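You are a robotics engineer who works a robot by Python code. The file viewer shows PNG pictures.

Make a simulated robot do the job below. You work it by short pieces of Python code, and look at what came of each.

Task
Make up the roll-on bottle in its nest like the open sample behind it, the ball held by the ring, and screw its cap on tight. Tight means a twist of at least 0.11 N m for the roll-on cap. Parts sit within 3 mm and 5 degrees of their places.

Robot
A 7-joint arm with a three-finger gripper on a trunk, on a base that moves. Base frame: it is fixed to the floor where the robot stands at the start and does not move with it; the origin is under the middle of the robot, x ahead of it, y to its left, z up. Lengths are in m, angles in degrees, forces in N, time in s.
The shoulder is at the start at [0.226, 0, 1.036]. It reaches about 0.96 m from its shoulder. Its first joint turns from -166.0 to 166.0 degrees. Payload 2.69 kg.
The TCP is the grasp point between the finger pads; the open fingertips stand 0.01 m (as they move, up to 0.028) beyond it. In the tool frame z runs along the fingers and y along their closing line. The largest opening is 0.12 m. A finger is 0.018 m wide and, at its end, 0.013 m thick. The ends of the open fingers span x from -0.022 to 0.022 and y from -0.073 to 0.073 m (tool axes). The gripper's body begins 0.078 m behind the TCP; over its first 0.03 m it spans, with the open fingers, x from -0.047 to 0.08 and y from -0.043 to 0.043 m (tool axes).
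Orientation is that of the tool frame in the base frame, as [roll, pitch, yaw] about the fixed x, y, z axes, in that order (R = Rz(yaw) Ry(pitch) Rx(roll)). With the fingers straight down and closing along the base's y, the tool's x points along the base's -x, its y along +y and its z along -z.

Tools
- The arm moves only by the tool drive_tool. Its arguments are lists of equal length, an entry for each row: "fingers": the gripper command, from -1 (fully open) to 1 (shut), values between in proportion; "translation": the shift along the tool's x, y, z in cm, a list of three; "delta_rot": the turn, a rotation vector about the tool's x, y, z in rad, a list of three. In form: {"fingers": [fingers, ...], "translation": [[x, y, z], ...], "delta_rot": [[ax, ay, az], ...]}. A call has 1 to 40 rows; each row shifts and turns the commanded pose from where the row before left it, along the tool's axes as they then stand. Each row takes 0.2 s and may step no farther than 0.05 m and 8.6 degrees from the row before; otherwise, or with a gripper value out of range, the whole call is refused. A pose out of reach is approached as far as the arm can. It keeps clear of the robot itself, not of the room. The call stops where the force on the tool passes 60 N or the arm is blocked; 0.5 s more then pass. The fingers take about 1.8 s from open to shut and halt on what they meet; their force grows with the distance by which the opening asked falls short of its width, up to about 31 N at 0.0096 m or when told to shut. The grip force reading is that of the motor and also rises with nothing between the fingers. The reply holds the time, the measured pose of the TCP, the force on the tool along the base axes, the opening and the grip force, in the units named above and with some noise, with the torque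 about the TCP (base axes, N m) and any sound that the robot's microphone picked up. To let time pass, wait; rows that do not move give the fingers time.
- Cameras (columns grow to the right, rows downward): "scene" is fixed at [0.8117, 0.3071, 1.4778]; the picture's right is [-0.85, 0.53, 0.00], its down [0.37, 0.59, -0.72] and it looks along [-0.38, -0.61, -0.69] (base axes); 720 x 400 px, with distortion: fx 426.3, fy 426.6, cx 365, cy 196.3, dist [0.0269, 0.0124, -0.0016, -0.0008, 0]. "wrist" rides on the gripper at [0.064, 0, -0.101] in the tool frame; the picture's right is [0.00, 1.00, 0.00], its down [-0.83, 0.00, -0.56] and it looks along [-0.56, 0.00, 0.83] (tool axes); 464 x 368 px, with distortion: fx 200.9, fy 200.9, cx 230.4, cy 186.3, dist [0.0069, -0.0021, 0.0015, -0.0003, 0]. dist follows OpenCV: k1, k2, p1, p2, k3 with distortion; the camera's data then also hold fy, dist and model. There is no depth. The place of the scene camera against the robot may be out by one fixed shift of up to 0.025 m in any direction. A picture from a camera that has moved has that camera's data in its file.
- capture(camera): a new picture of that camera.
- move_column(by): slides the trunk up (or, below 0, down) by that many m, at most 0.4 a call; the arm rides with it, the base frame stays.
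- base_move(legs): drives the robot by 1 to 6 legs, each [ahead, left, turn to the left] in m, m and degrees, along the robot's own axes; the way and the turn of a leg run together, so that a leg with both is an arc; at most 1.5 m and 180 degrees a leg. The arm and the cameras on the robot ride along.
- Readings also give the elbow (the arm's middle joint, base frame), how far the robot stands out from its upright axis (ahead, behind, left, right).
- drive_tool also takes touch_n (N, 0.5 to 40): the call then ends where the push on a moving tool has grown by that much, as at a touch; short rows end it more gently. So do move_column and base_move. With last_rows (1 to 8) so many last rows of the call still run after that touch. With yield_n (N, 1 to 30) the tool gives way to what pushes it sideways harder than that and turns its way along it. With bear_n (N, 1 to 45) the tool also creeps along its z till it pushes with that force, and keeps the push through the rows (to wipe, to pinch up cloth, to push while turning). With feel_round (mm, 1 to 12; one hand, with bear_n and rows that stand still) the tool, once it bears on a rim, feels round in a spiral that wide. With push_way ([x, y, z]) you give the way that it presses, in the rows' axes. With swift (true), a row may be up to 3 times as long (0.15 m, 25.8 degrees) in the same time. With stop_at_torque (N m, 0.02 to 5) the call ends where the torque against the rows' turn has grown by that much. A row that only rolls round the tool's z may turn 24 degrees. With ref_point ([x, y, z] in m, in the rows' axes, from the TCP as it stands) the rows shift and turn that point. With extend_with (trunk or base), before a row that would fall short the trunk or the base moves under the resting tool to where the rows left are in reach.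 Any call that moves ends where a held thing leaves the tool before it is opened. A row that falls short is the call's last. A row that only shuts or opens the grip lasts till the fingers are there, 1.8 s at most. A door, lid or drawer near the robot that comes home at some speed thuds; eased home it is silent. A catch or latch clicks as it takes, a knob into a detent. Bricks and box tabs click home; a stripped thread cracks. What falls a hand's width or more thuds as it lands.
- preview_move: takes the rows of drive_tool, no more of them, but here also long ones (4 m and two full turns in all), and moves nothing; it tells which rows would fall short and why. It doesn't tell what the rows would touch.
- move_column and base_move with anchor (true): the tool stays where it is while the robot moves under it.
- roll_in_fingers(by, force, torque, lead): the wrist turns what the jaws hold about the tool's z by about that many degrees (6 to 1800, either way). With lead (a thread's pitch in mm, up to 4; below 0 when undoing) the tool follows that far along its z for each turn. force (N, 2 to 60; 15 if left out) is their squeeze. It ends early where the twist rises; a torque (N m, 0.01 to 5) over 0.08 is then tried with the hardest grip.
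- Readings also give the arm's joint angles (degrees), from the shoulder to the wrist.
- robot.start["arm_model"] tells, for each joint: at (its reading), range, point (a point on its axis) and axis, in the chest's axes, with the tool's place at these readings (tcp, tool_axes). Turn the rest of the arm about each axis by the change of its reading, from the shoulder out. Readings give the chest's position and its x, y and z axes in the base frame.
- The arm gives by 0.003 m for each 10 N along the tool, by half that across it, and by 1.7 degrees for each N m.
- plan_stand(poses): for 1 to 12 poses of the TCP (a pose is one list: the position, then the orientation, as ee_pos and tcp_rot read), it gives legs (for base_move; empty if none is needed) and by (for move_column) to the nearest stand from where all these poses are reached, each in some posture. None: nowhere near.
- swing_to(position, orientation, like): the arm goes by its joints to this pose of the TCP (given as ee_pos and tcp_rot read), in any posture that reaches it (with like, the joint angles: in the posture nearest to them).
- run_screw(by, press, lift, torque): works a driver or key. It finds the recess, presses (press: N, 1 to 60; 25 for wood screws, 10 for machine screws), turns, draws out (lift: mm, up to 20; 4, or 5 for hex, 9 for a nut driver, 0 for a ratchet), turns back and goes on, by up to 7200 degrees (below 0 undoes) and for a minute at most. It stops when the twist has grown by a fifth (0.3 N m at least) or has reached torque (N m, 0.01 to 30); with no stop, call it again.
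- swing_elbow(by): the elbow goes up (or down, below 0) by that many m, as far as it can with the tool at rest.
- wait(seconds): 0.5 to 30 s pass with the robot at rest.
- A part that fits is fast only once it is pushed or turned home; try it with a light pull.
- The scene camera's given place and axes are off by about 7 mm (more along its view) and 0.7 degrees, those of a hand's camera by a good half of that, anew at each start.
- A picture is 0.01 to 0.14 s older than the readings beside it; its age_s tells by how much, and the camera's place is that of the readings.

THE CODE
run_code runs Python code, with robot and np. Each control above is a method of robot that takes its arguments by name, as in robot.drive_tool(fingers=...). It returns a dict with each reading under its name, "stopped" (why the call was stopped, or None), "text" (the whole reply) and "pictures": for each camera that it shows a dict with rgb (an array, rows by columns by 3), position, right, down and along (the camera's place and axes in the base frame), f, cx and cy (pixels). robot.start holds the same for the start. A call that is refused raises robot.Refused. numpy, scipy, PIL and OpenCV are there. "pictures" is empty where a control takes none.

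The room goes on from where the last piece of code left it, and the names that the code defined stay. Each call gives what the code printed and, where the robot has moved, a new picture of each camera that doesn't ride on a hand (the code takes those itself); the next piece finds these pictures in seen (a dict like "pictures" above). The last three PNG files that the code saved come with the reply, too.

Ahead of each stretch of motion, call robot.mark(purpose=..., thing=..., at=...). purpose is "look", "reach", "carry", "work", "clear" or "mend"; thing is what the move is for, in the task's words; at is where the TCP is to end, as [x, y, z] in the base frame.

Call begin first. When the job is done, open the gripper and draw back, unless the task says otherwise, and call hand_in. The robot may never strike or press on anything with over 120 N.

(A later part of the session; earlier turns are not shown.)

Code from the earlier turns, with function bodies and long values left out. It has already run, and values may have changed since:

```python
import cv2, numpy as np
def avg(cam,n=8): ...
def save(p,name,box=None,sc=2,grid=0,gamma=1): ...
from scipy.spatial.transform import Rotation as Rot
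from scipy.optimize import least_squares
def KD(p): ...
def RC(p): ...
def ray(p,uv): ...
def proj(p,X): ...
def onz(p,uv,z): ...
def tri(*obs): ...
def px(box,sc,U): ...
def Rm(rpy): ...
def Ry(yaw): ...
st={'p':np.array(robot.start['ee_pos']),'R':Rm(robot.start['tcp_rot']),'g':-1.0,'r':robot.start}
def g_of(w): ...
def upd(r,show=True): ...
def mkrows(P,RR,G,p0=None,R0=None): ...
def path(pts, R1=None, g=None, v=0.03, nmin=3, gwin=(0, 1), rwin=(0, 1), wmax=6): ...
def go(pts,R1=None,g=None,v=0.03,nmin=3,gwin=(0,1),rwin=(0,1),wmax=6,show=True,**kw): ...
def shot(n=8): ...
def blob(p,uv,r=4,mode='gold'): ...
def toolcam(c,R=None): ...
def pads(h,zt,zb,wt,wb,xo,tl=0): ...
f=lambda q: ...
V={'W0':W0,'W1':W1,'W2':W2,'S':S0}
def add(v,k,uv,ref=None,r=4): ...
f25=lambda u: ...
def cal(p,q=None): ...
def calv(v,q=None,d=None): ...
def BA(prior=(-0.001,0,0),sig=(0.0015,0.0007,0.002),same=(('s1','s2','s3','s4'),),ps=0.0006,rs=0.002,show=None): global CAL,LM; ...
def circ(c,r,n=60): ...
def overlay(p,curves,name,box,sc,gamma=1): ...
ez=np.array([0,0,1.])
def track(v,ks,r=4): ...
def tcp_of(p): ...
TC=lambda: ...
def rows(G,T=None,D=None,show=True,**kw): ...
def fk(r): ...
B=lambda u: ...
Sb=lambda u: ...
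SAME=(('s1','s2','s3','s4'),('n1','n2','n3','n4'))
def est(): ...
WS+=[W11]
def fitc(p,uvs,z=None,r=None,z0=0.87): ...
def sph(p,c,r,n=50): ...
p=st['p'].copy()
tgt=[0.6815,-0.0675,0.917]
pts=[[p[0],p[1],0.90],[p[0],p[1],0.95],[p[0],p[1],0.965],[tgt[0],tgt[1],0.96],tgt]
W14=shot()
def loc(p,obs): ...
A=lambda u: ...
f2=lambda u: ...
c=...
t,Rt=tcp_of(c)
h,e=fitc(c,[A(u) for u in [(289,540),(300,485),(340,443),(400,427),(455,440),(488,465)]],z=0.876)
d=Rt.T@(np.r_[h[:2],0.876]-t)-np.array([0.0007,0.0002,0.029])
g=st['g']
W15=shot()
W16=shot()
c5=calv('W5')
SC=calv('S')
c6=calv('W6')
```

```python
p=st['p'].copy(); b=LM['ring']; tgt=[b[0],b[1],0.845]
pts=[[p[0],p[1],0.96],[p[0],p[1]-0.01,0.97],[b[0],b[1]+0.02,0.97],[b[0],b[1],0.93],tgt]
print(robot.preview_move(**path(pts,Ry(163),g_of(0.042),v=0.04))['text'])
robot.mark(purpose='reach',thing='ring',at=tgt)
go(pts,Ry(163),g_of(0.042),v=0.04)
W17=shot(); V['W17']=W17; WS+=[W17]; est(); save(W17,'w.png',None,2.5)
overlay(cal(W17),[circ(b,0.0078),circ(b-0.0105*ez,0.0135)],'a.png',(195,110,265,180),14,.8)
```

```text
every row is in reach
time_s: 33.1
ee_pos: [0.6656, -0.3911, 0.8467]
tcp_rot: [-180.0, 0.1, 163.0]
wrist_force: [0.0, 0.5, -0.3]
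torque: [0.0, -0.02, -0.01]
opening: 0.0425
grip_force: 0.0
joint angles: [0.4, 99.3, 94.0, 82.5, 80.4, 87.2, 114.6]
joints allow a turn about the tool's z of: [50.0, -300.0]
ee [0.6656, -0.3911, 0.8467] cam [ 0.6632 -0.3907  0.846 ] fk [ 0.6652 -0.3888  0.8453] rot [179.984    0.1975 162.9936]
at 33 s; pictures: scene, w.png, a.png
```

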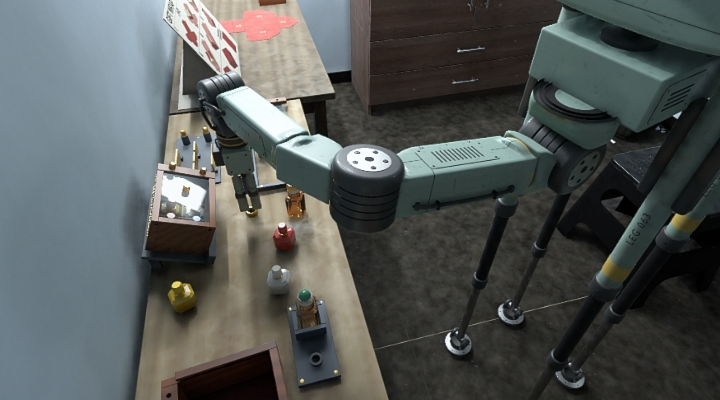

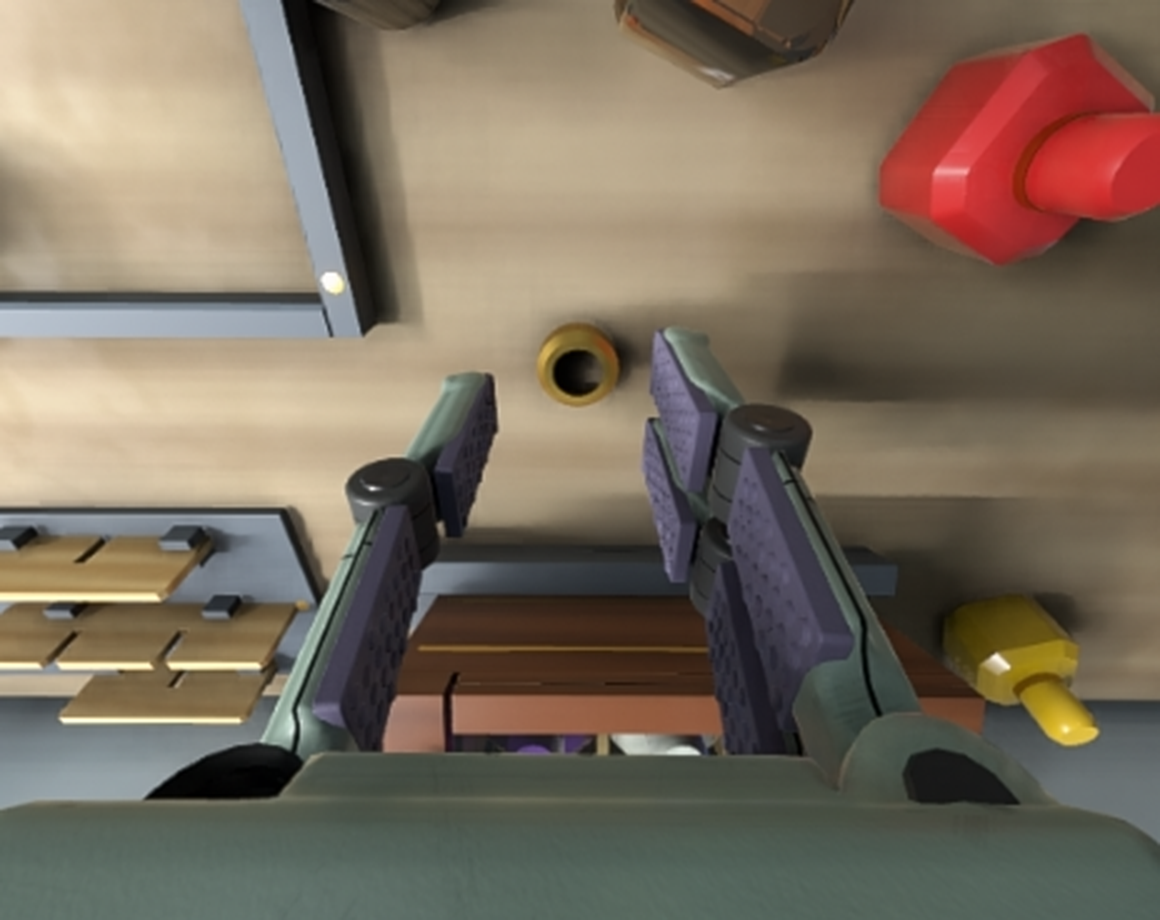

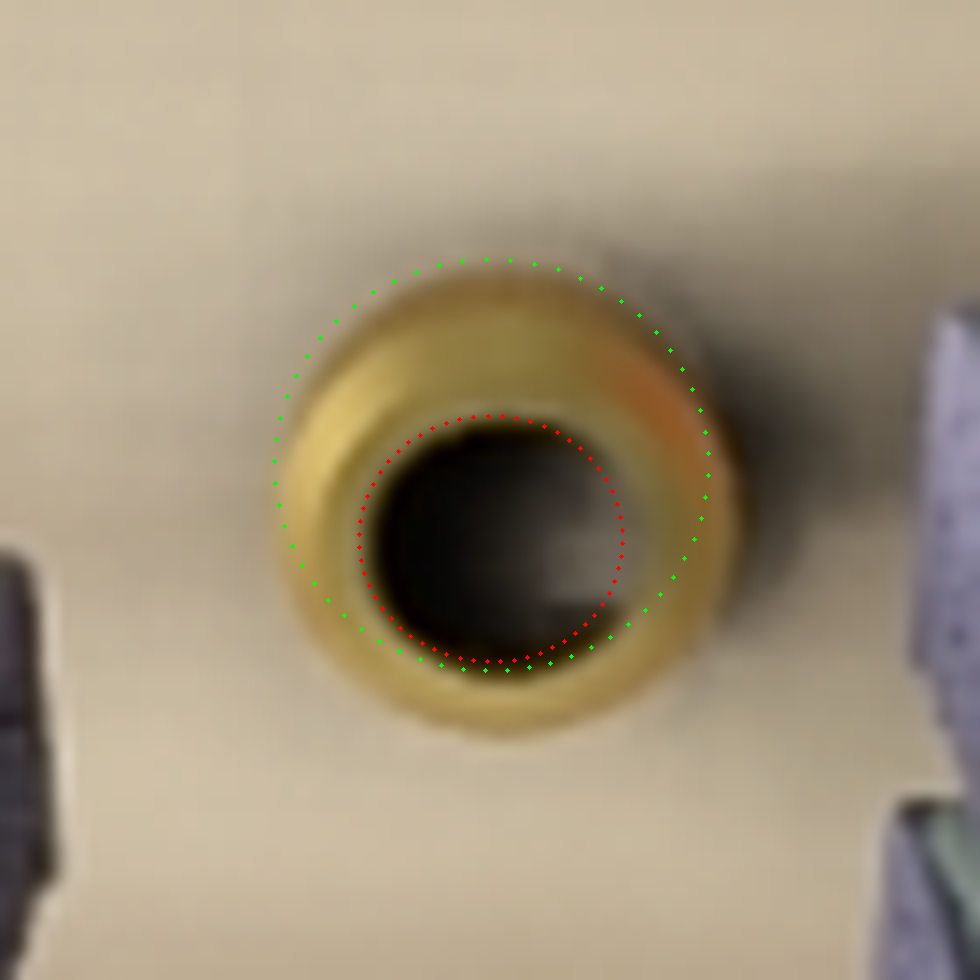

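```python
add('W17','ring',px((195,110),14,(507,555))); add('W17','s3',f25((333,283)))
BA(prior=(0,0,0),sig=(0.001,0.0007,0.0015),same=SAME,show=('ring','cap','mouth','s3'))
c=calv('W17'); t,Rt=tcp_of(c); print(t,Rt.T@(LM['ring']-t))
# table height from the frame's corner edge
top=onz(c,f25((363,336)),LM['s3'][2]-0.001); o,dd=ray(c,f25((379,322))); s=(top[:2]-o[:2])@dd[:2]/(dd[:2]@dd[:2]); print('table',o+s*dd)
st['p']=t.copy(); tgt=LM['ring']+0.0197*ez; print(tgt)
robot.mark(purpose='reach',thing='ring',at=tgt.tolist())
go([tgt],None,g_of(0.036),v=0.012,touch_n=3)
W18=shot(); est(); q=TC(); q['rgb']=W18['rgb']
overlay(q,[circ([0,0,0.0197],0.0078),circ([0,0,0.030],0.0135)],'c.png',(175,115,290,215),10,.7)
```

```text
cal [-0.0022  0.0028 -0.0072 -0.     -0.0001  0.      0.0041  0.0007 -0.0071 -0.0059  0.0137  0.0019] 
sd [0.0025 0.0015 0.0014 0.001  0.0007 0.0015 0.0032 0.0036 0.0038 0.0031 0.0017 0.0035]
W0 [ 0.0012 -0.0021 -0.0003  0.0001 -0.      0.0003]
W1 [ 0.0001  0.0009  0.0002 -0.0004  0.0005 -0.0001]
W2 [-0.0013  0.0009 -0.0013  0.0006 -0.0005  0.    ]
S [-0.      0.0002  0.0001 -0.      0.      0.    ]
W3 [ 0.0022 -0.0007  0.0007 -0.0001  0.0006  0.0003]
W5 [-0.0005 -0.      0.001   0.0002 -0.0004 -0.0002]
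W6 [ 0.0001 -0.0003 -0.0013 -0.0002 -0.0008  0.0004]
W7 [ 0.0015  0.0001  0.0002 -0.0001  0.0005  0.0002]
W11 [-0.002   0.0004  0.0012  0.0002  0.0004 -0.0009]
W17 [-0.0006  0.0007  0.0003 -0.0002 -0.0004 -0.0002]
cap [ 0.5522 -0.4048  0.8191] [0.0011 0.0009 0.0016]
mouth [ 0.6797 -0.0679  0.8642] [0.0011 0.0009 0.0017]
ring [ 0.6663 -0.3903  0.7915] [0.0011 0.0009 0.0016]
s3 [ 0.6176 -0.4502  0.7956] [0.0011 0.0009 0.0016]
rms 0.20878793764620612 [(('W2', 's3'), array([-0.7, -0.3])), (('W6', 'blue'), array([1.4, 0. ])), (('W11', 'blue'), array([-0.7, -0.1]))]
[ 0.6629 -0.3911  0.8457] [-0.0028  0.0017  0.0543]
table [ 0.6346 -0.4503  0.7802]
[ 0.6663 -0.3903  0.8112]
time_s: 34.9
ee_pos: [0.6665, -0.3895, 0.8126]
tcp_rot: [-180.0, 0.1, 163.0]
wrist_force: [0.7, 0.2, 0.0]
torque: [-0.01, 0.0, -0.01]
opening: 0.0366
grip_force: 0.0
joint angles: [0.5, 96.8, 96.1, 82.6, 82.6, 84.7, 114.7]
joints allow a turn about the tool's z of: [50.0, -300.0]
ee [0.6665, -0.3895, 0.8126] cam [ 0.6663 -0.3897  0.8132] fk [ 0.6672 -0.3888  0.8118] rot [-179.9544    0.1832  162.9477]
at 35 s; pictures: scene, c.png
```

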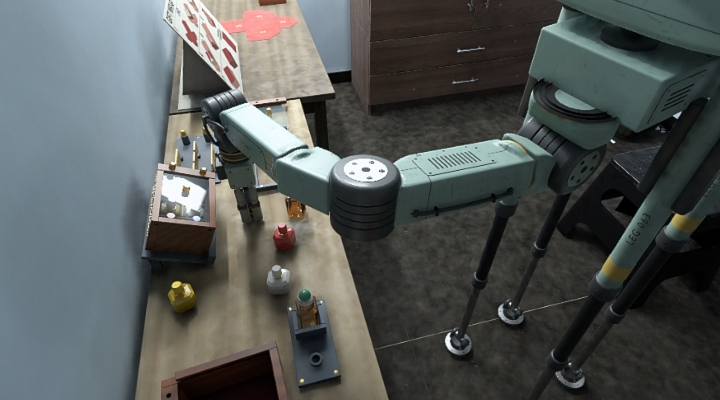

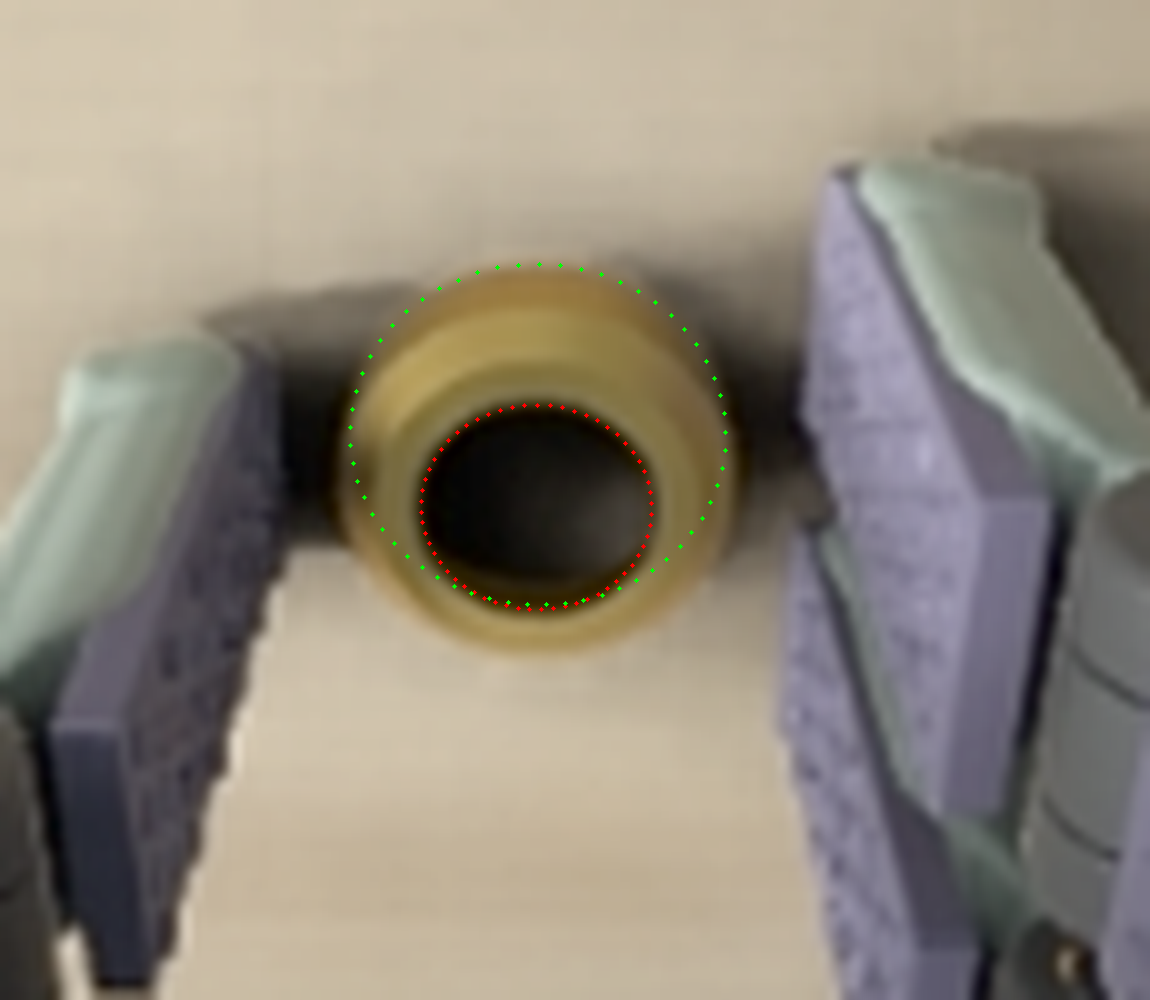

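```python
robot.mark(purpose='reach',thing='ring',at=[0.6665,-0.3897,0.8097])
g=st['g']; r=rows([g]*2,[[0,0,0.15],[0,0,0.11]],touch_n=2)
rows([g_of(0.026),1],[[0,0,-0.08 if r['stopped'] else 0]])
W19=shot(); est(); q=TC(); q['rgb']=W19['rgb']
overlay(q,[circ([0,0,0.018],0.0078),circ([0,0,0.029],0.0135)],'c.png',(175,115,290,215),10,.7)
```

```text
time_s: 35.6
ee_pos: [0.6675, -0.3892, 0.81]
tcp_rot: [-180.0, 0.1, 163.0]
wrist_force: [-0.7, -0.4, -0.1]
torque: [-0.05, 0.0, 0.02]
opening: 0.0366
grip_force: 0.0
joint angles: [0.5, 96.6, 96.3, 82.4, 82.8, 84.6, 114.7]
joints allow a turn about the tool's z of: [50.0, -300.0]
time_s: 36.5
ee_pos: [0.6674, -0.3893, 0.8099]
tcp_rot: [-180.0, 0.1, 163.0]
wrist_force: [-0.7, -0.3, 0.3]
mean force: [-0.11, 0.0, -0.06]
torque: [-0.02, 0.02, 0.02]
opening: 0.0264
grip_force: 29.7
joint angles: [0.6, 96.6, 96.3, 82.4, 82.8, 84.6, 114.7]
joints allow a turn about the tool's z of: [50.0, -300.0]
ee [0.6674, -0.3893, 0.8099] cam [ 0.6667 -0.391   0.8109] fk [ 0.6681 -0.3887  0.8092] rot [-179.9622    0.2086  162.9786]
at 37 s; pictures: scene, c.png
```

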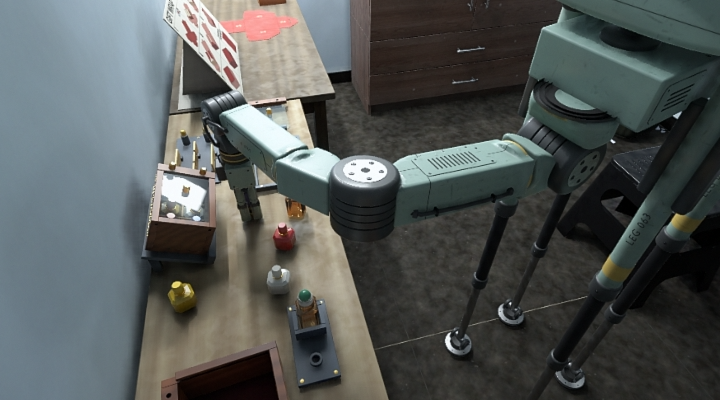

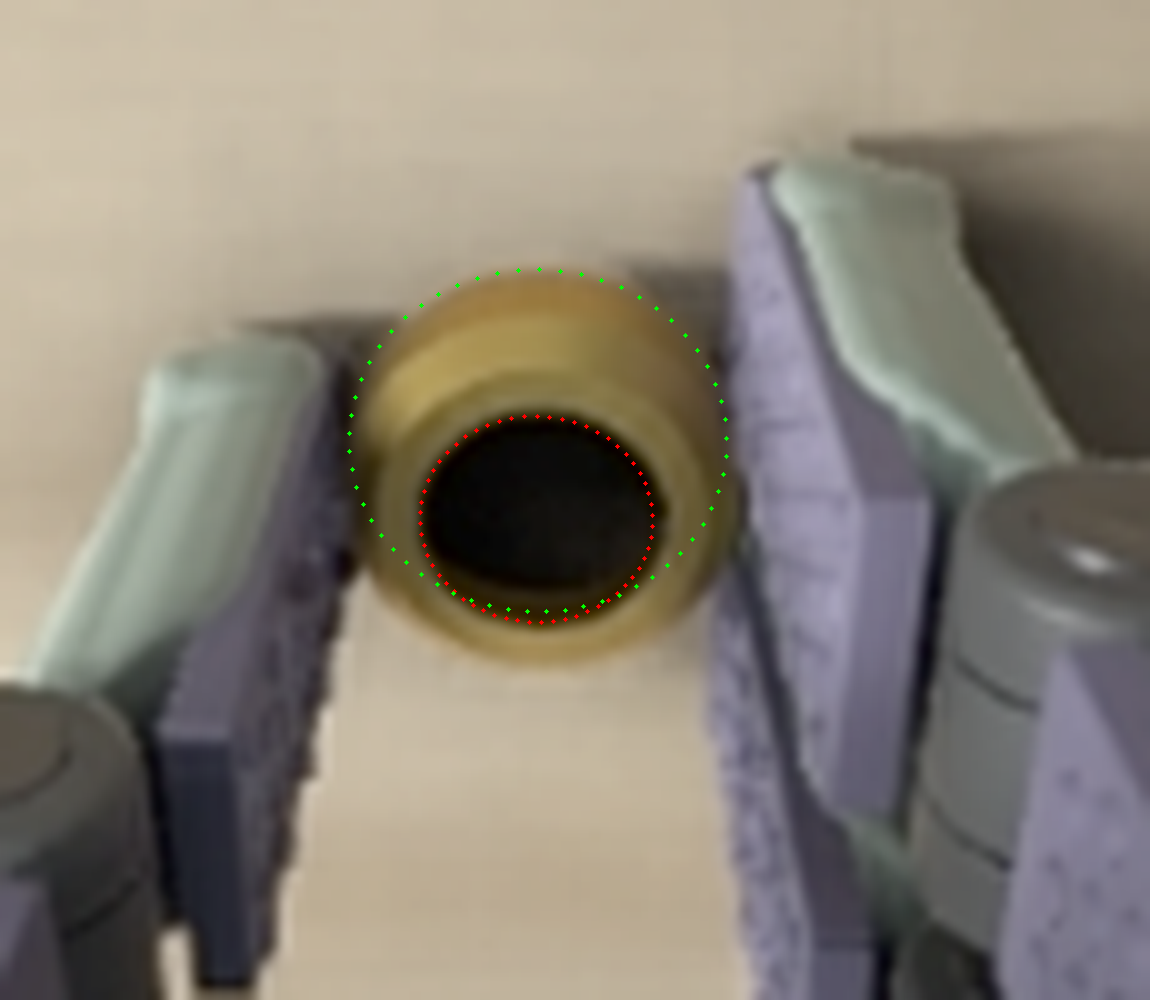

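```python
p=st['p'].copy(); tgt=[0.6808,-0.0675,0.923]
pts=[[p[0],p[1],0.92],[p[0],p[1]+0.01,0.98],[tgt[0],tgt[1]-0.02,0.99],[tgt[0],tgt[1],0.97],tgt]
robot.mark(purpose='carry',thing='ring',at=tgt)
go(pts,Ry(163),v=0.04)
W20=shot(); est(); save(W20,'w.png',None,2)
overlay(cal(W20),[circ([0.6803,-0.0674,0.876],0.0108),np.array([LM[k] for k in('n1','n2','n3','n4')])],'a.png',(180,85,345,190),8,.7)
```

```text
time_s: 40.4
ee_pos: [0.6823, -0.0672, 0.9214]
tcp_rot: [-179.9, -0.1, 162.9]
wrist_force: [-0.2, 0.9, -0.4]
torque: [0.0, 0.0, 0.03]
opening: 0.0264
grip_force: 30.8
joint angles: [-47.7, 102.7, 81.0, 108.8, 75.0, 94.3, 134.3]
joints allow a turn about the tool's z of: [40.0, -310.0]
ee [0.6823, -0.0672, 0.9214] cam [ 0.6811 -0.0673  0.9213] fk [ 0.6825 -0.0658  0.9202] rot [-179.9785   -0.0615  162.9603]
at 40 s; pictures: scene, w.png, a.png
```

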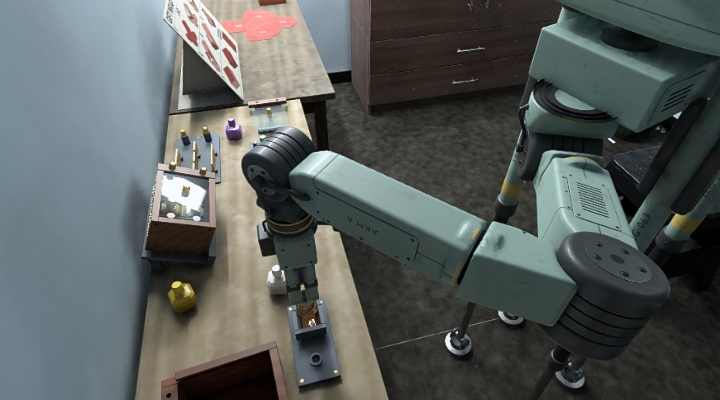

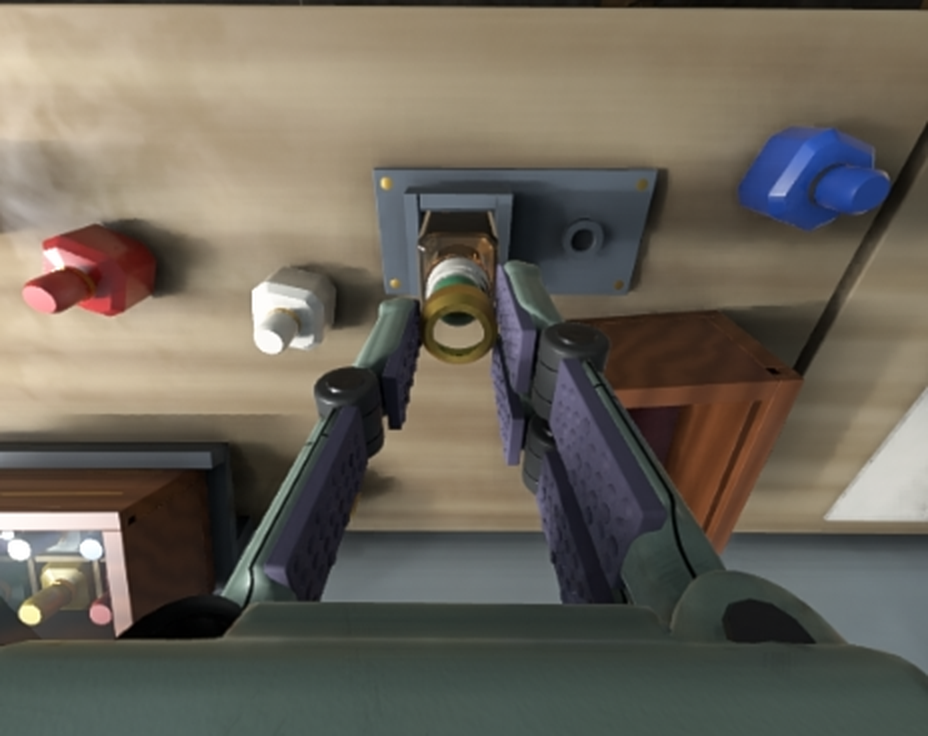

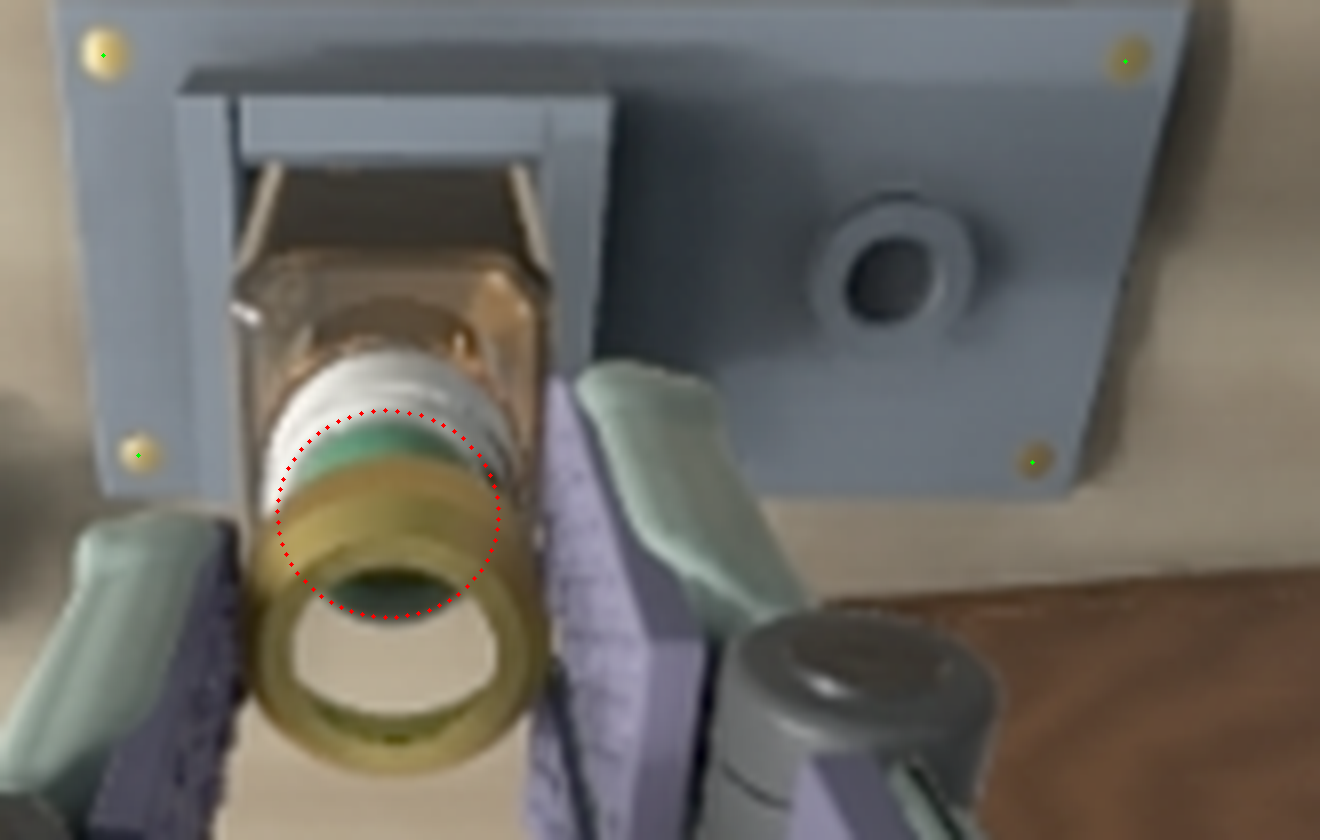

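```python
c=loc(W20,{'n1':A((104,54)),'n2':A((139,454)),'n3':A((1035,460)),'n4':A((1129,59)),'white':f2((268,341)),'red':f2((39,299))})
t,Rt=tcp_of(c); HT=np.array([0.6803,-0.0674,0.876])
d=Rt.T@(HT-t); print(t,d); d-=np.array([0,0.0004,0])
robot.mark(purpose='carry',thing='ring',at=[0.6803,-0.0678,0.902])
rows([1]*11,[[d[0]*50,d[1]*50,0.35]]*2+[[0,0,0.3]]+[[0,0,0.15]]*8,touch_n=4)
est(); W21=shot(); save(W21,'a.png',(180,85,345,190),8,gamma=.7)
```

```text
loc [-0.0009 -0.0002 -0.001   0.0002  0.     -0.0001] [ 0.  -0.   0.1  0.1 -0.   0.  -0.1  0.   0.2 -0.  -0.2 -0. ]
[ 0.6813 -0.0674  0.9213] [ 0.001  -0.0003  0.0453]
time_s: 43.1
ee_pos: [0.6805, -0.0666, 0.9022]
tcp_rot: [-179.9, -0.1, 162.9]
wrist_force: [0.4, 0.2, 1.1]
torque: [0.0, 0.02, 0.0]
opening: 0.0264
grip_force: 31.6
joint angles: [-47.8, 101.5, 82.6, 109.9, 76.6, 93.0, 133.9]
joints allow a turn about the tool's z of: [40.0, -310.0]
heard: snap
stopped in row 11: the force on the tool changed by as much as was asked; the commanded pose now lies on the row's line, as far along as the tool got
ee [0.6805, -0.0666, 0.9022] cam [ 0.6795 -0.0675  0.9028] fk [ 0.6812 -0.0664  0.9028] rot [-179.9538   -0.0595  162.9096]
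at 43 s; pictures: scene, a.png
```

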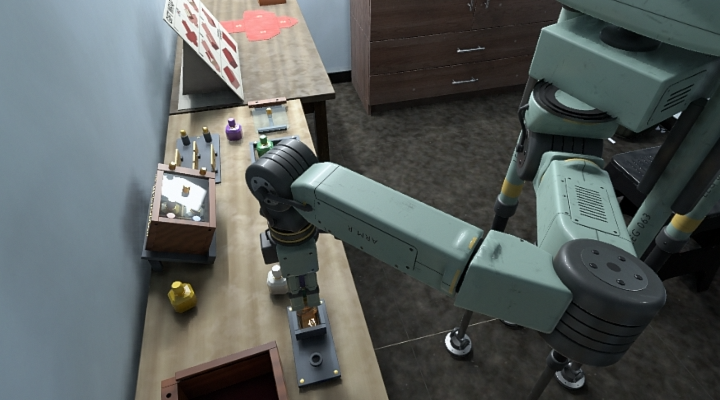

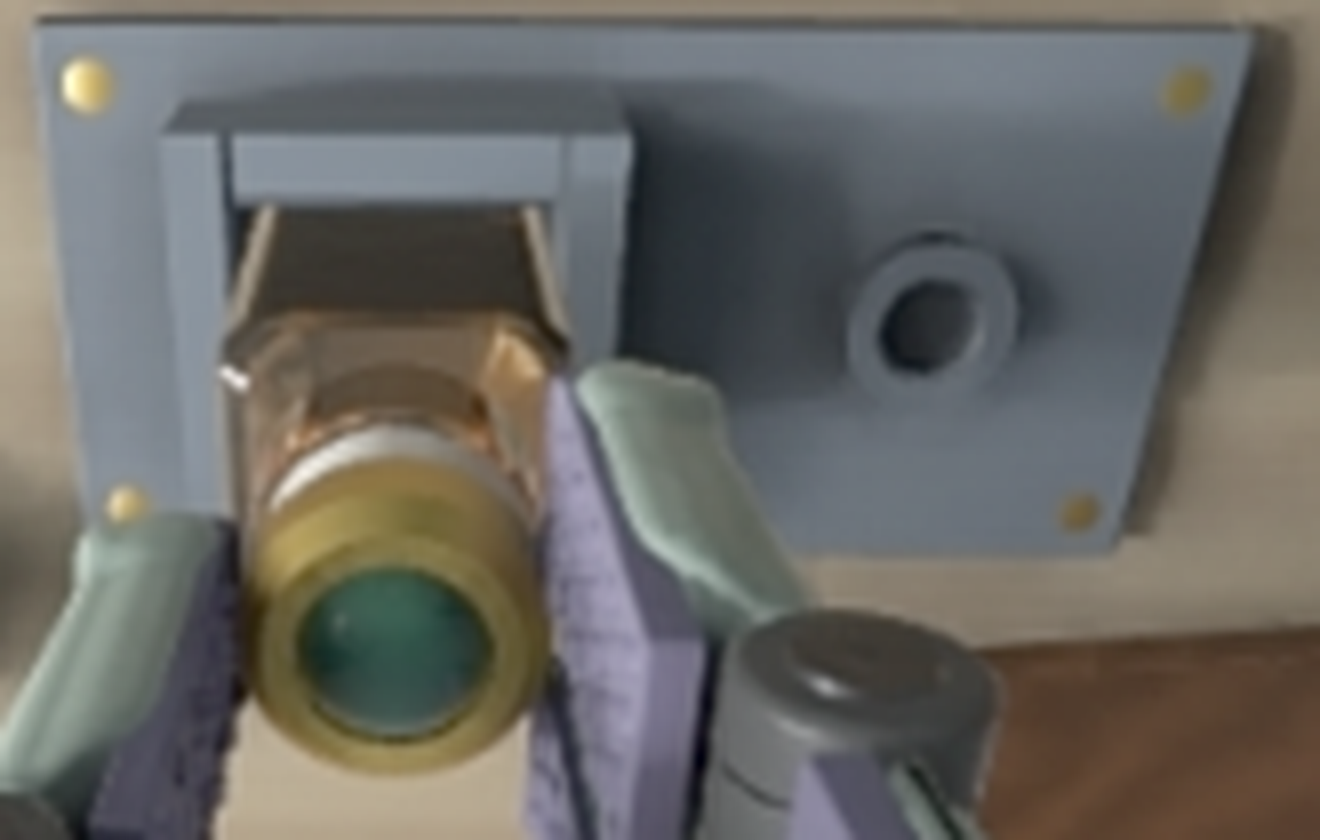

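```python
robot.mark(purpose='work',thing='ring',at=[0.6805,-0.067,0.902])
rows([1]*4,bear_n=15); est(); W22=shot(); save(W22,'a.png',(180,85,345,190),8,gamma=.7)
robot.mark(purpose='work',thing='ring',at=[0.6805,-0.067,0.905])
rows([1]*6,[[0,0,-0.3],[0,0,-0.3],[0,0,-0.25],[0,0,-0.2]]); est(); W23=shot(); save(W23,'b.png',(180,85,345,190),8,gamma=.7)
```

```text
time_s: 44.1
ee_pos: [0.6801, -0.0666, 0.902]
tcp_rot: [179.9, 0.1, 163.0]
wrist_force: [0.1, 1.1, 15.3]
mean force: [-0.21, 1.35, 12.79]
torque: [0.03, 0.06, 0.0]
opening: 0.0264
grip_force: 30.9
joint angles: [-47.9, 101.4, 82.7, 110.0, 76.9, 92.8, 133.8]
joints allow a turn about the tool's z of: [40.0, -310.0]
ee [0.6801, -0.0666, 0.902] cam [ 0.6805 -0.0674  0.9027] fk [ 0.6793 -0.0662  0.9017] rot [179.921    0.1249 163.0167]
time_s: 45.4
ee_pos: [0.6806, -0.0662, 0.9074]
tcp_rot: [-180.0, -0.1, 163.0]
wrist_force: [0.1, -0.7, -0.9]
mean force: [0.32, 0.21, -0.85]
torque: [0.02, -0.03, -0.01]
opening: 0.0264
grip_force: 31.1
joint angles: [-47.9, 101.7, 82.3, 109.8, 76.3, 93.2, 133.9]
joints allow a turn about the tool's z of: [40.0, -310.0]
ee [0.6806, -0.0662, 0.9074] cam [ 0.6797 -0.0684  0.9066] fk [ 0.6809 -0.0666  0.9061] rot [-179.9749   -0.0643  162.9523]
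at 45 s; pictures: scene, a.png, b.png
```

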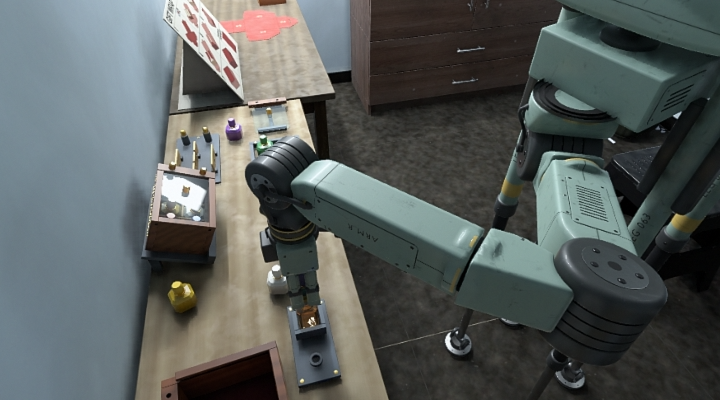

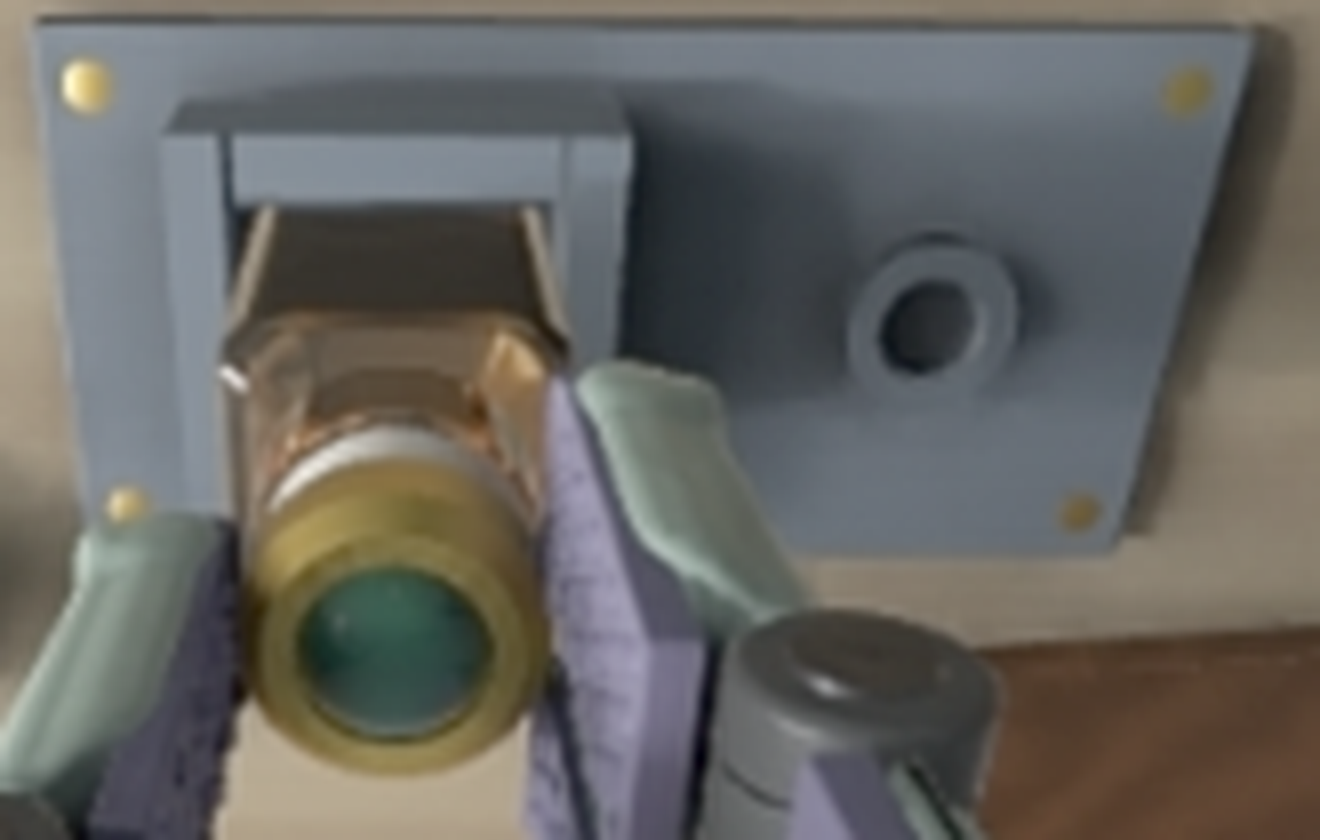

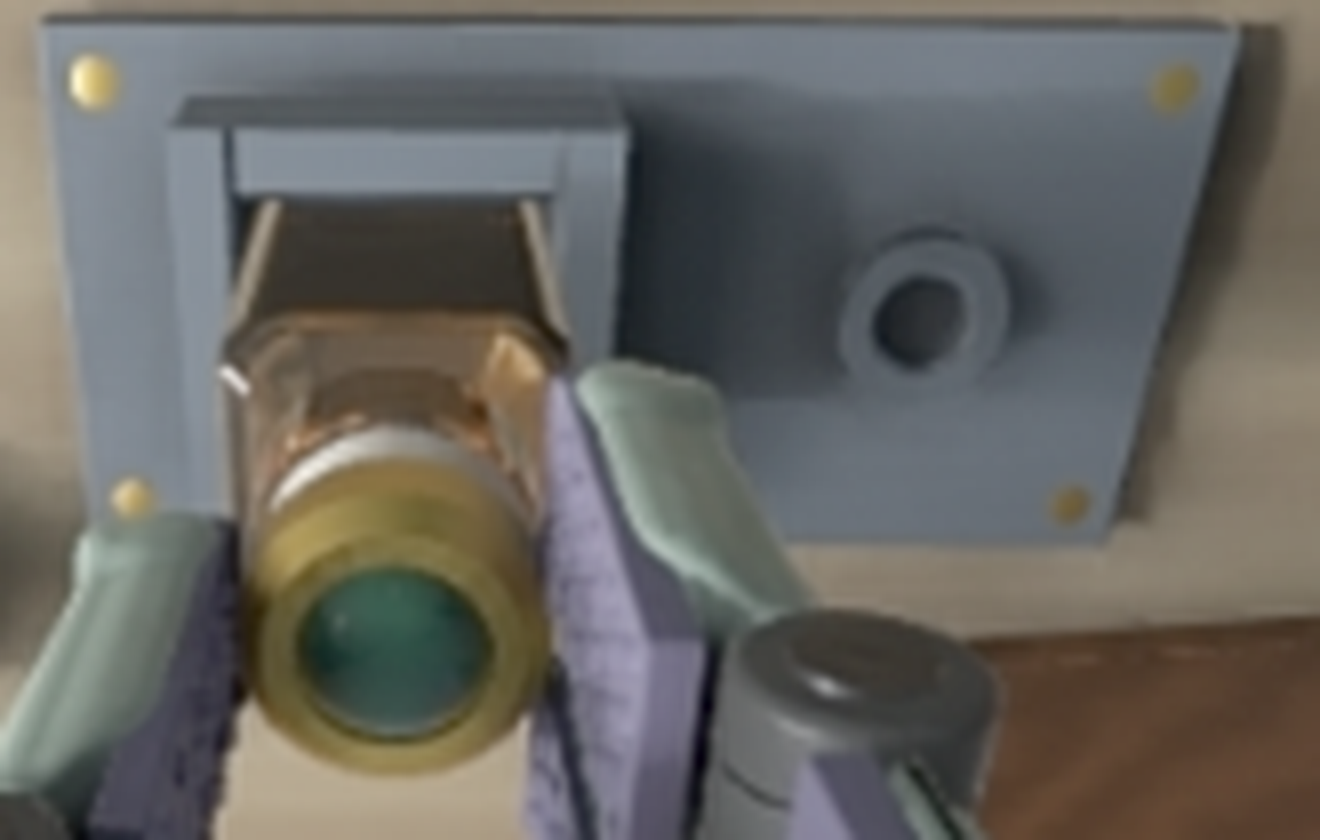

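```python
robot.mark(purpose='clear',thing='ring',at=[0.6805,-0.067,0.9023])
rows([1,1,g_of(0.040)],[[0,0,0.25],[0,0,0.17]]); est()
def trace(rw):
    p=st['p'].copy();R=st['R'].copy();L=[]
    for T,D in zip(rw['translation'],rw['delta_rot']):
        p=p+R@np.array(T)/100; R=R@Rot.from_rotvec(D).as_matrix(); L.append(np.r_[p,np.linalg.norm(p[:2]-LM['sring'][:2]),np.degrees(np.arctan2(R[1,0],R[0,0]))])
    return np.array(L)
p=st['p'].copy(); b=LM['cap']; tgt=[b[0],b[1],0.875]
pts=[[p[0],p[1],0.97],[p[0],p[1]-0.01,0.98],[b[0],b[1],1.01],[b[0],b[1],1.0],[b[0],b[1],0.95],tgt]
rw=path(pts,Ry(253),g_of(0.050),v=0.04,rwin=(0.05,0.8)); print(trace(rw)); print(robot.preview_move(**rw)['text'])
```

```text
time_s: 46.3
ee_pos: [0.6807, -0.067, 0.9025]
tcp_rot: [-180.0, -0.1, 163.0]
wrist_force: [-0.2, 0.8, -0.1]
torque: [-0.03, -0.02, 0.02]
opening: 0.0393
grip_force: 0.0
joint angles: [-47.9, 101.4, 82.7, 109.9, 76.7, 93.0, 133.9]
joints allow a turn about the tool's z of: [40.0, -310.0]
ee [0.6807, -0.067, 0.9025] cam [ 0.6789 -0.0675  0.9023] fk [ 0.681  -0.0661  0.902 ] rot [179.9979  -0.0933 162.9675]
[[   0.6804   -0.0667    0.9037    0.2849  162.9675]
 [   0.6804   -0.0667    0.9079    0.2848  162.9675]
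 [   0.6803   -0.0671    0.9148    0.2845  162.9675]
 [   0.6799   -0.0684    0.924     0.283   162.9675]
 [   0.6785   -0.0725    0.9347    0.2787  165.3266]
 [   0.6756   -0.0809    0.945     0.2699  168.7154]
 [   0.6713   -0.0929    0.9536    0.2571  172.5636]
 [   0.6659   -0.1076    0.9605    0.2415  176.8228]
 [   0.6597   -0.1241    0.9662    0.2238 -178.5553]
 [   0.653    -0.1421    0.971     0.2046 -173.6192]
 [   0.6458   -0.1613    0.9751    0.1842 -168.4171]
 [   0.6382   -0.1813    0.9786    0.1627 -162.9974]
 [   0.6303   -0.2021    0.9816    0.1405 -157.4084]
 [   0.6222   -0.2234    0.984     0.1177 -151.6986]
 [   0.6139   -0.245     0.9858    0.0945 -145.9163]
 [   0.6056   -0.2667    0.987     0.0713 -140.1097]
 [   0.5973   -0.2884    0.9875    0.0481 -134.3274]
 [   0.589    -0.3098    0.987     0.0252 -128.6175]
 [   0.581    -0.3307    0.9855    0.0029 -123.0286]
 [   0.5732   -0.3507    0.9823    0.0187 -117.6089]
 [   0.5659   -0.3695    0.9768    0.0388 -112.4068]
 [   0.5597   -0.3857    0.9674    0.0562 -107.4706]
 [   0.5553   -0.3969    0.9535    0.0682 -107.    ]
 [   0.5532   -0.4022    0.9374    0.0739 -107.    ]
 [   0.5525   -0.4041    0.9221    0.076  -107.    ]
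 [   0.5523   -0.4047    0.9086    0.0766 -107.    ]
 [   0.5522   -0.4048    0.897     0.0768 -107.    ]
 [   0.5522   -0.4048    0.8877    0.0768 -107.    ]
 [   0.5522   -0.4048    0.8808    0.0768 -107.    ]
 [   0.5522   -0.4048    0.8765    0.0768 -107.    ]
 [   0.5522   -0.4048    0.875     0.0768 -107.    ]]
every row is in reach
at 46 s; pictures: scene
```

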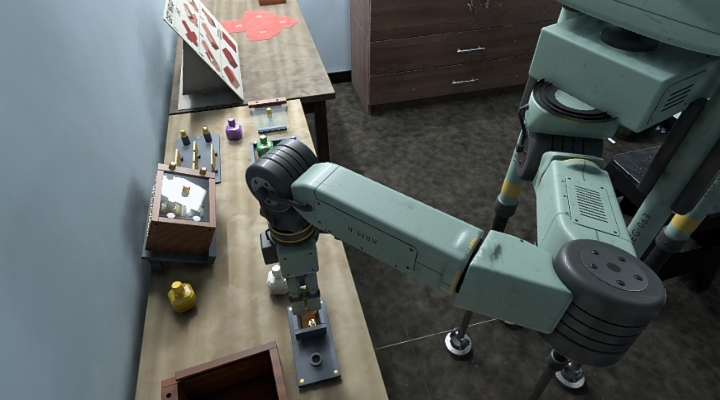

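```python
robot.mark(purpose='reach',thing='cap',at=tgt)
go(pts,Ry(253),g_of(0.050),v=0.04,rwin=(0.05,0.8),wmax=8)
W24=shot(); V['W24']=W24; WS+=[W24]; est(); save(W24,'w.png',None,2.5)
overlay(cal(W24),[circ(b,0.0165),circ(b-0.039*ez,0.0165),np.array([LM[k] for k in('s2','s3')])],'a.png',(150,90,290,190),9,.6)
S24=avg('scene'); save(S24,'b.png',(275,275,340,345),14)
```

```text
time_s: 51.4
ee_pos: [0.551, -0.4057, 0.8766]
tcp_rot: [179.8, -0.3, -107.2]
wrist_force: [0.0, -0.2, -1.0]
torque: [0.0, 0.0, 0.01]
opening: 0.0484
grip_force: 0.2
joint angles: [1.4, 104.7, 91.7, 98.0, 75.5, 86.0, 8.3]
joints allow a turn about the tool's z of: [160.0, -180.0]
ee [0.551, -0.4057, 0.8766] cam [ 0.553  -0.4057  0.8751] fk [ 0.5518 -0.4063  0.8764] rot [ 179.8593   -0.3235 -107.1053]
at 51 s; pictures: scene, w.png, a.png, b.png
```

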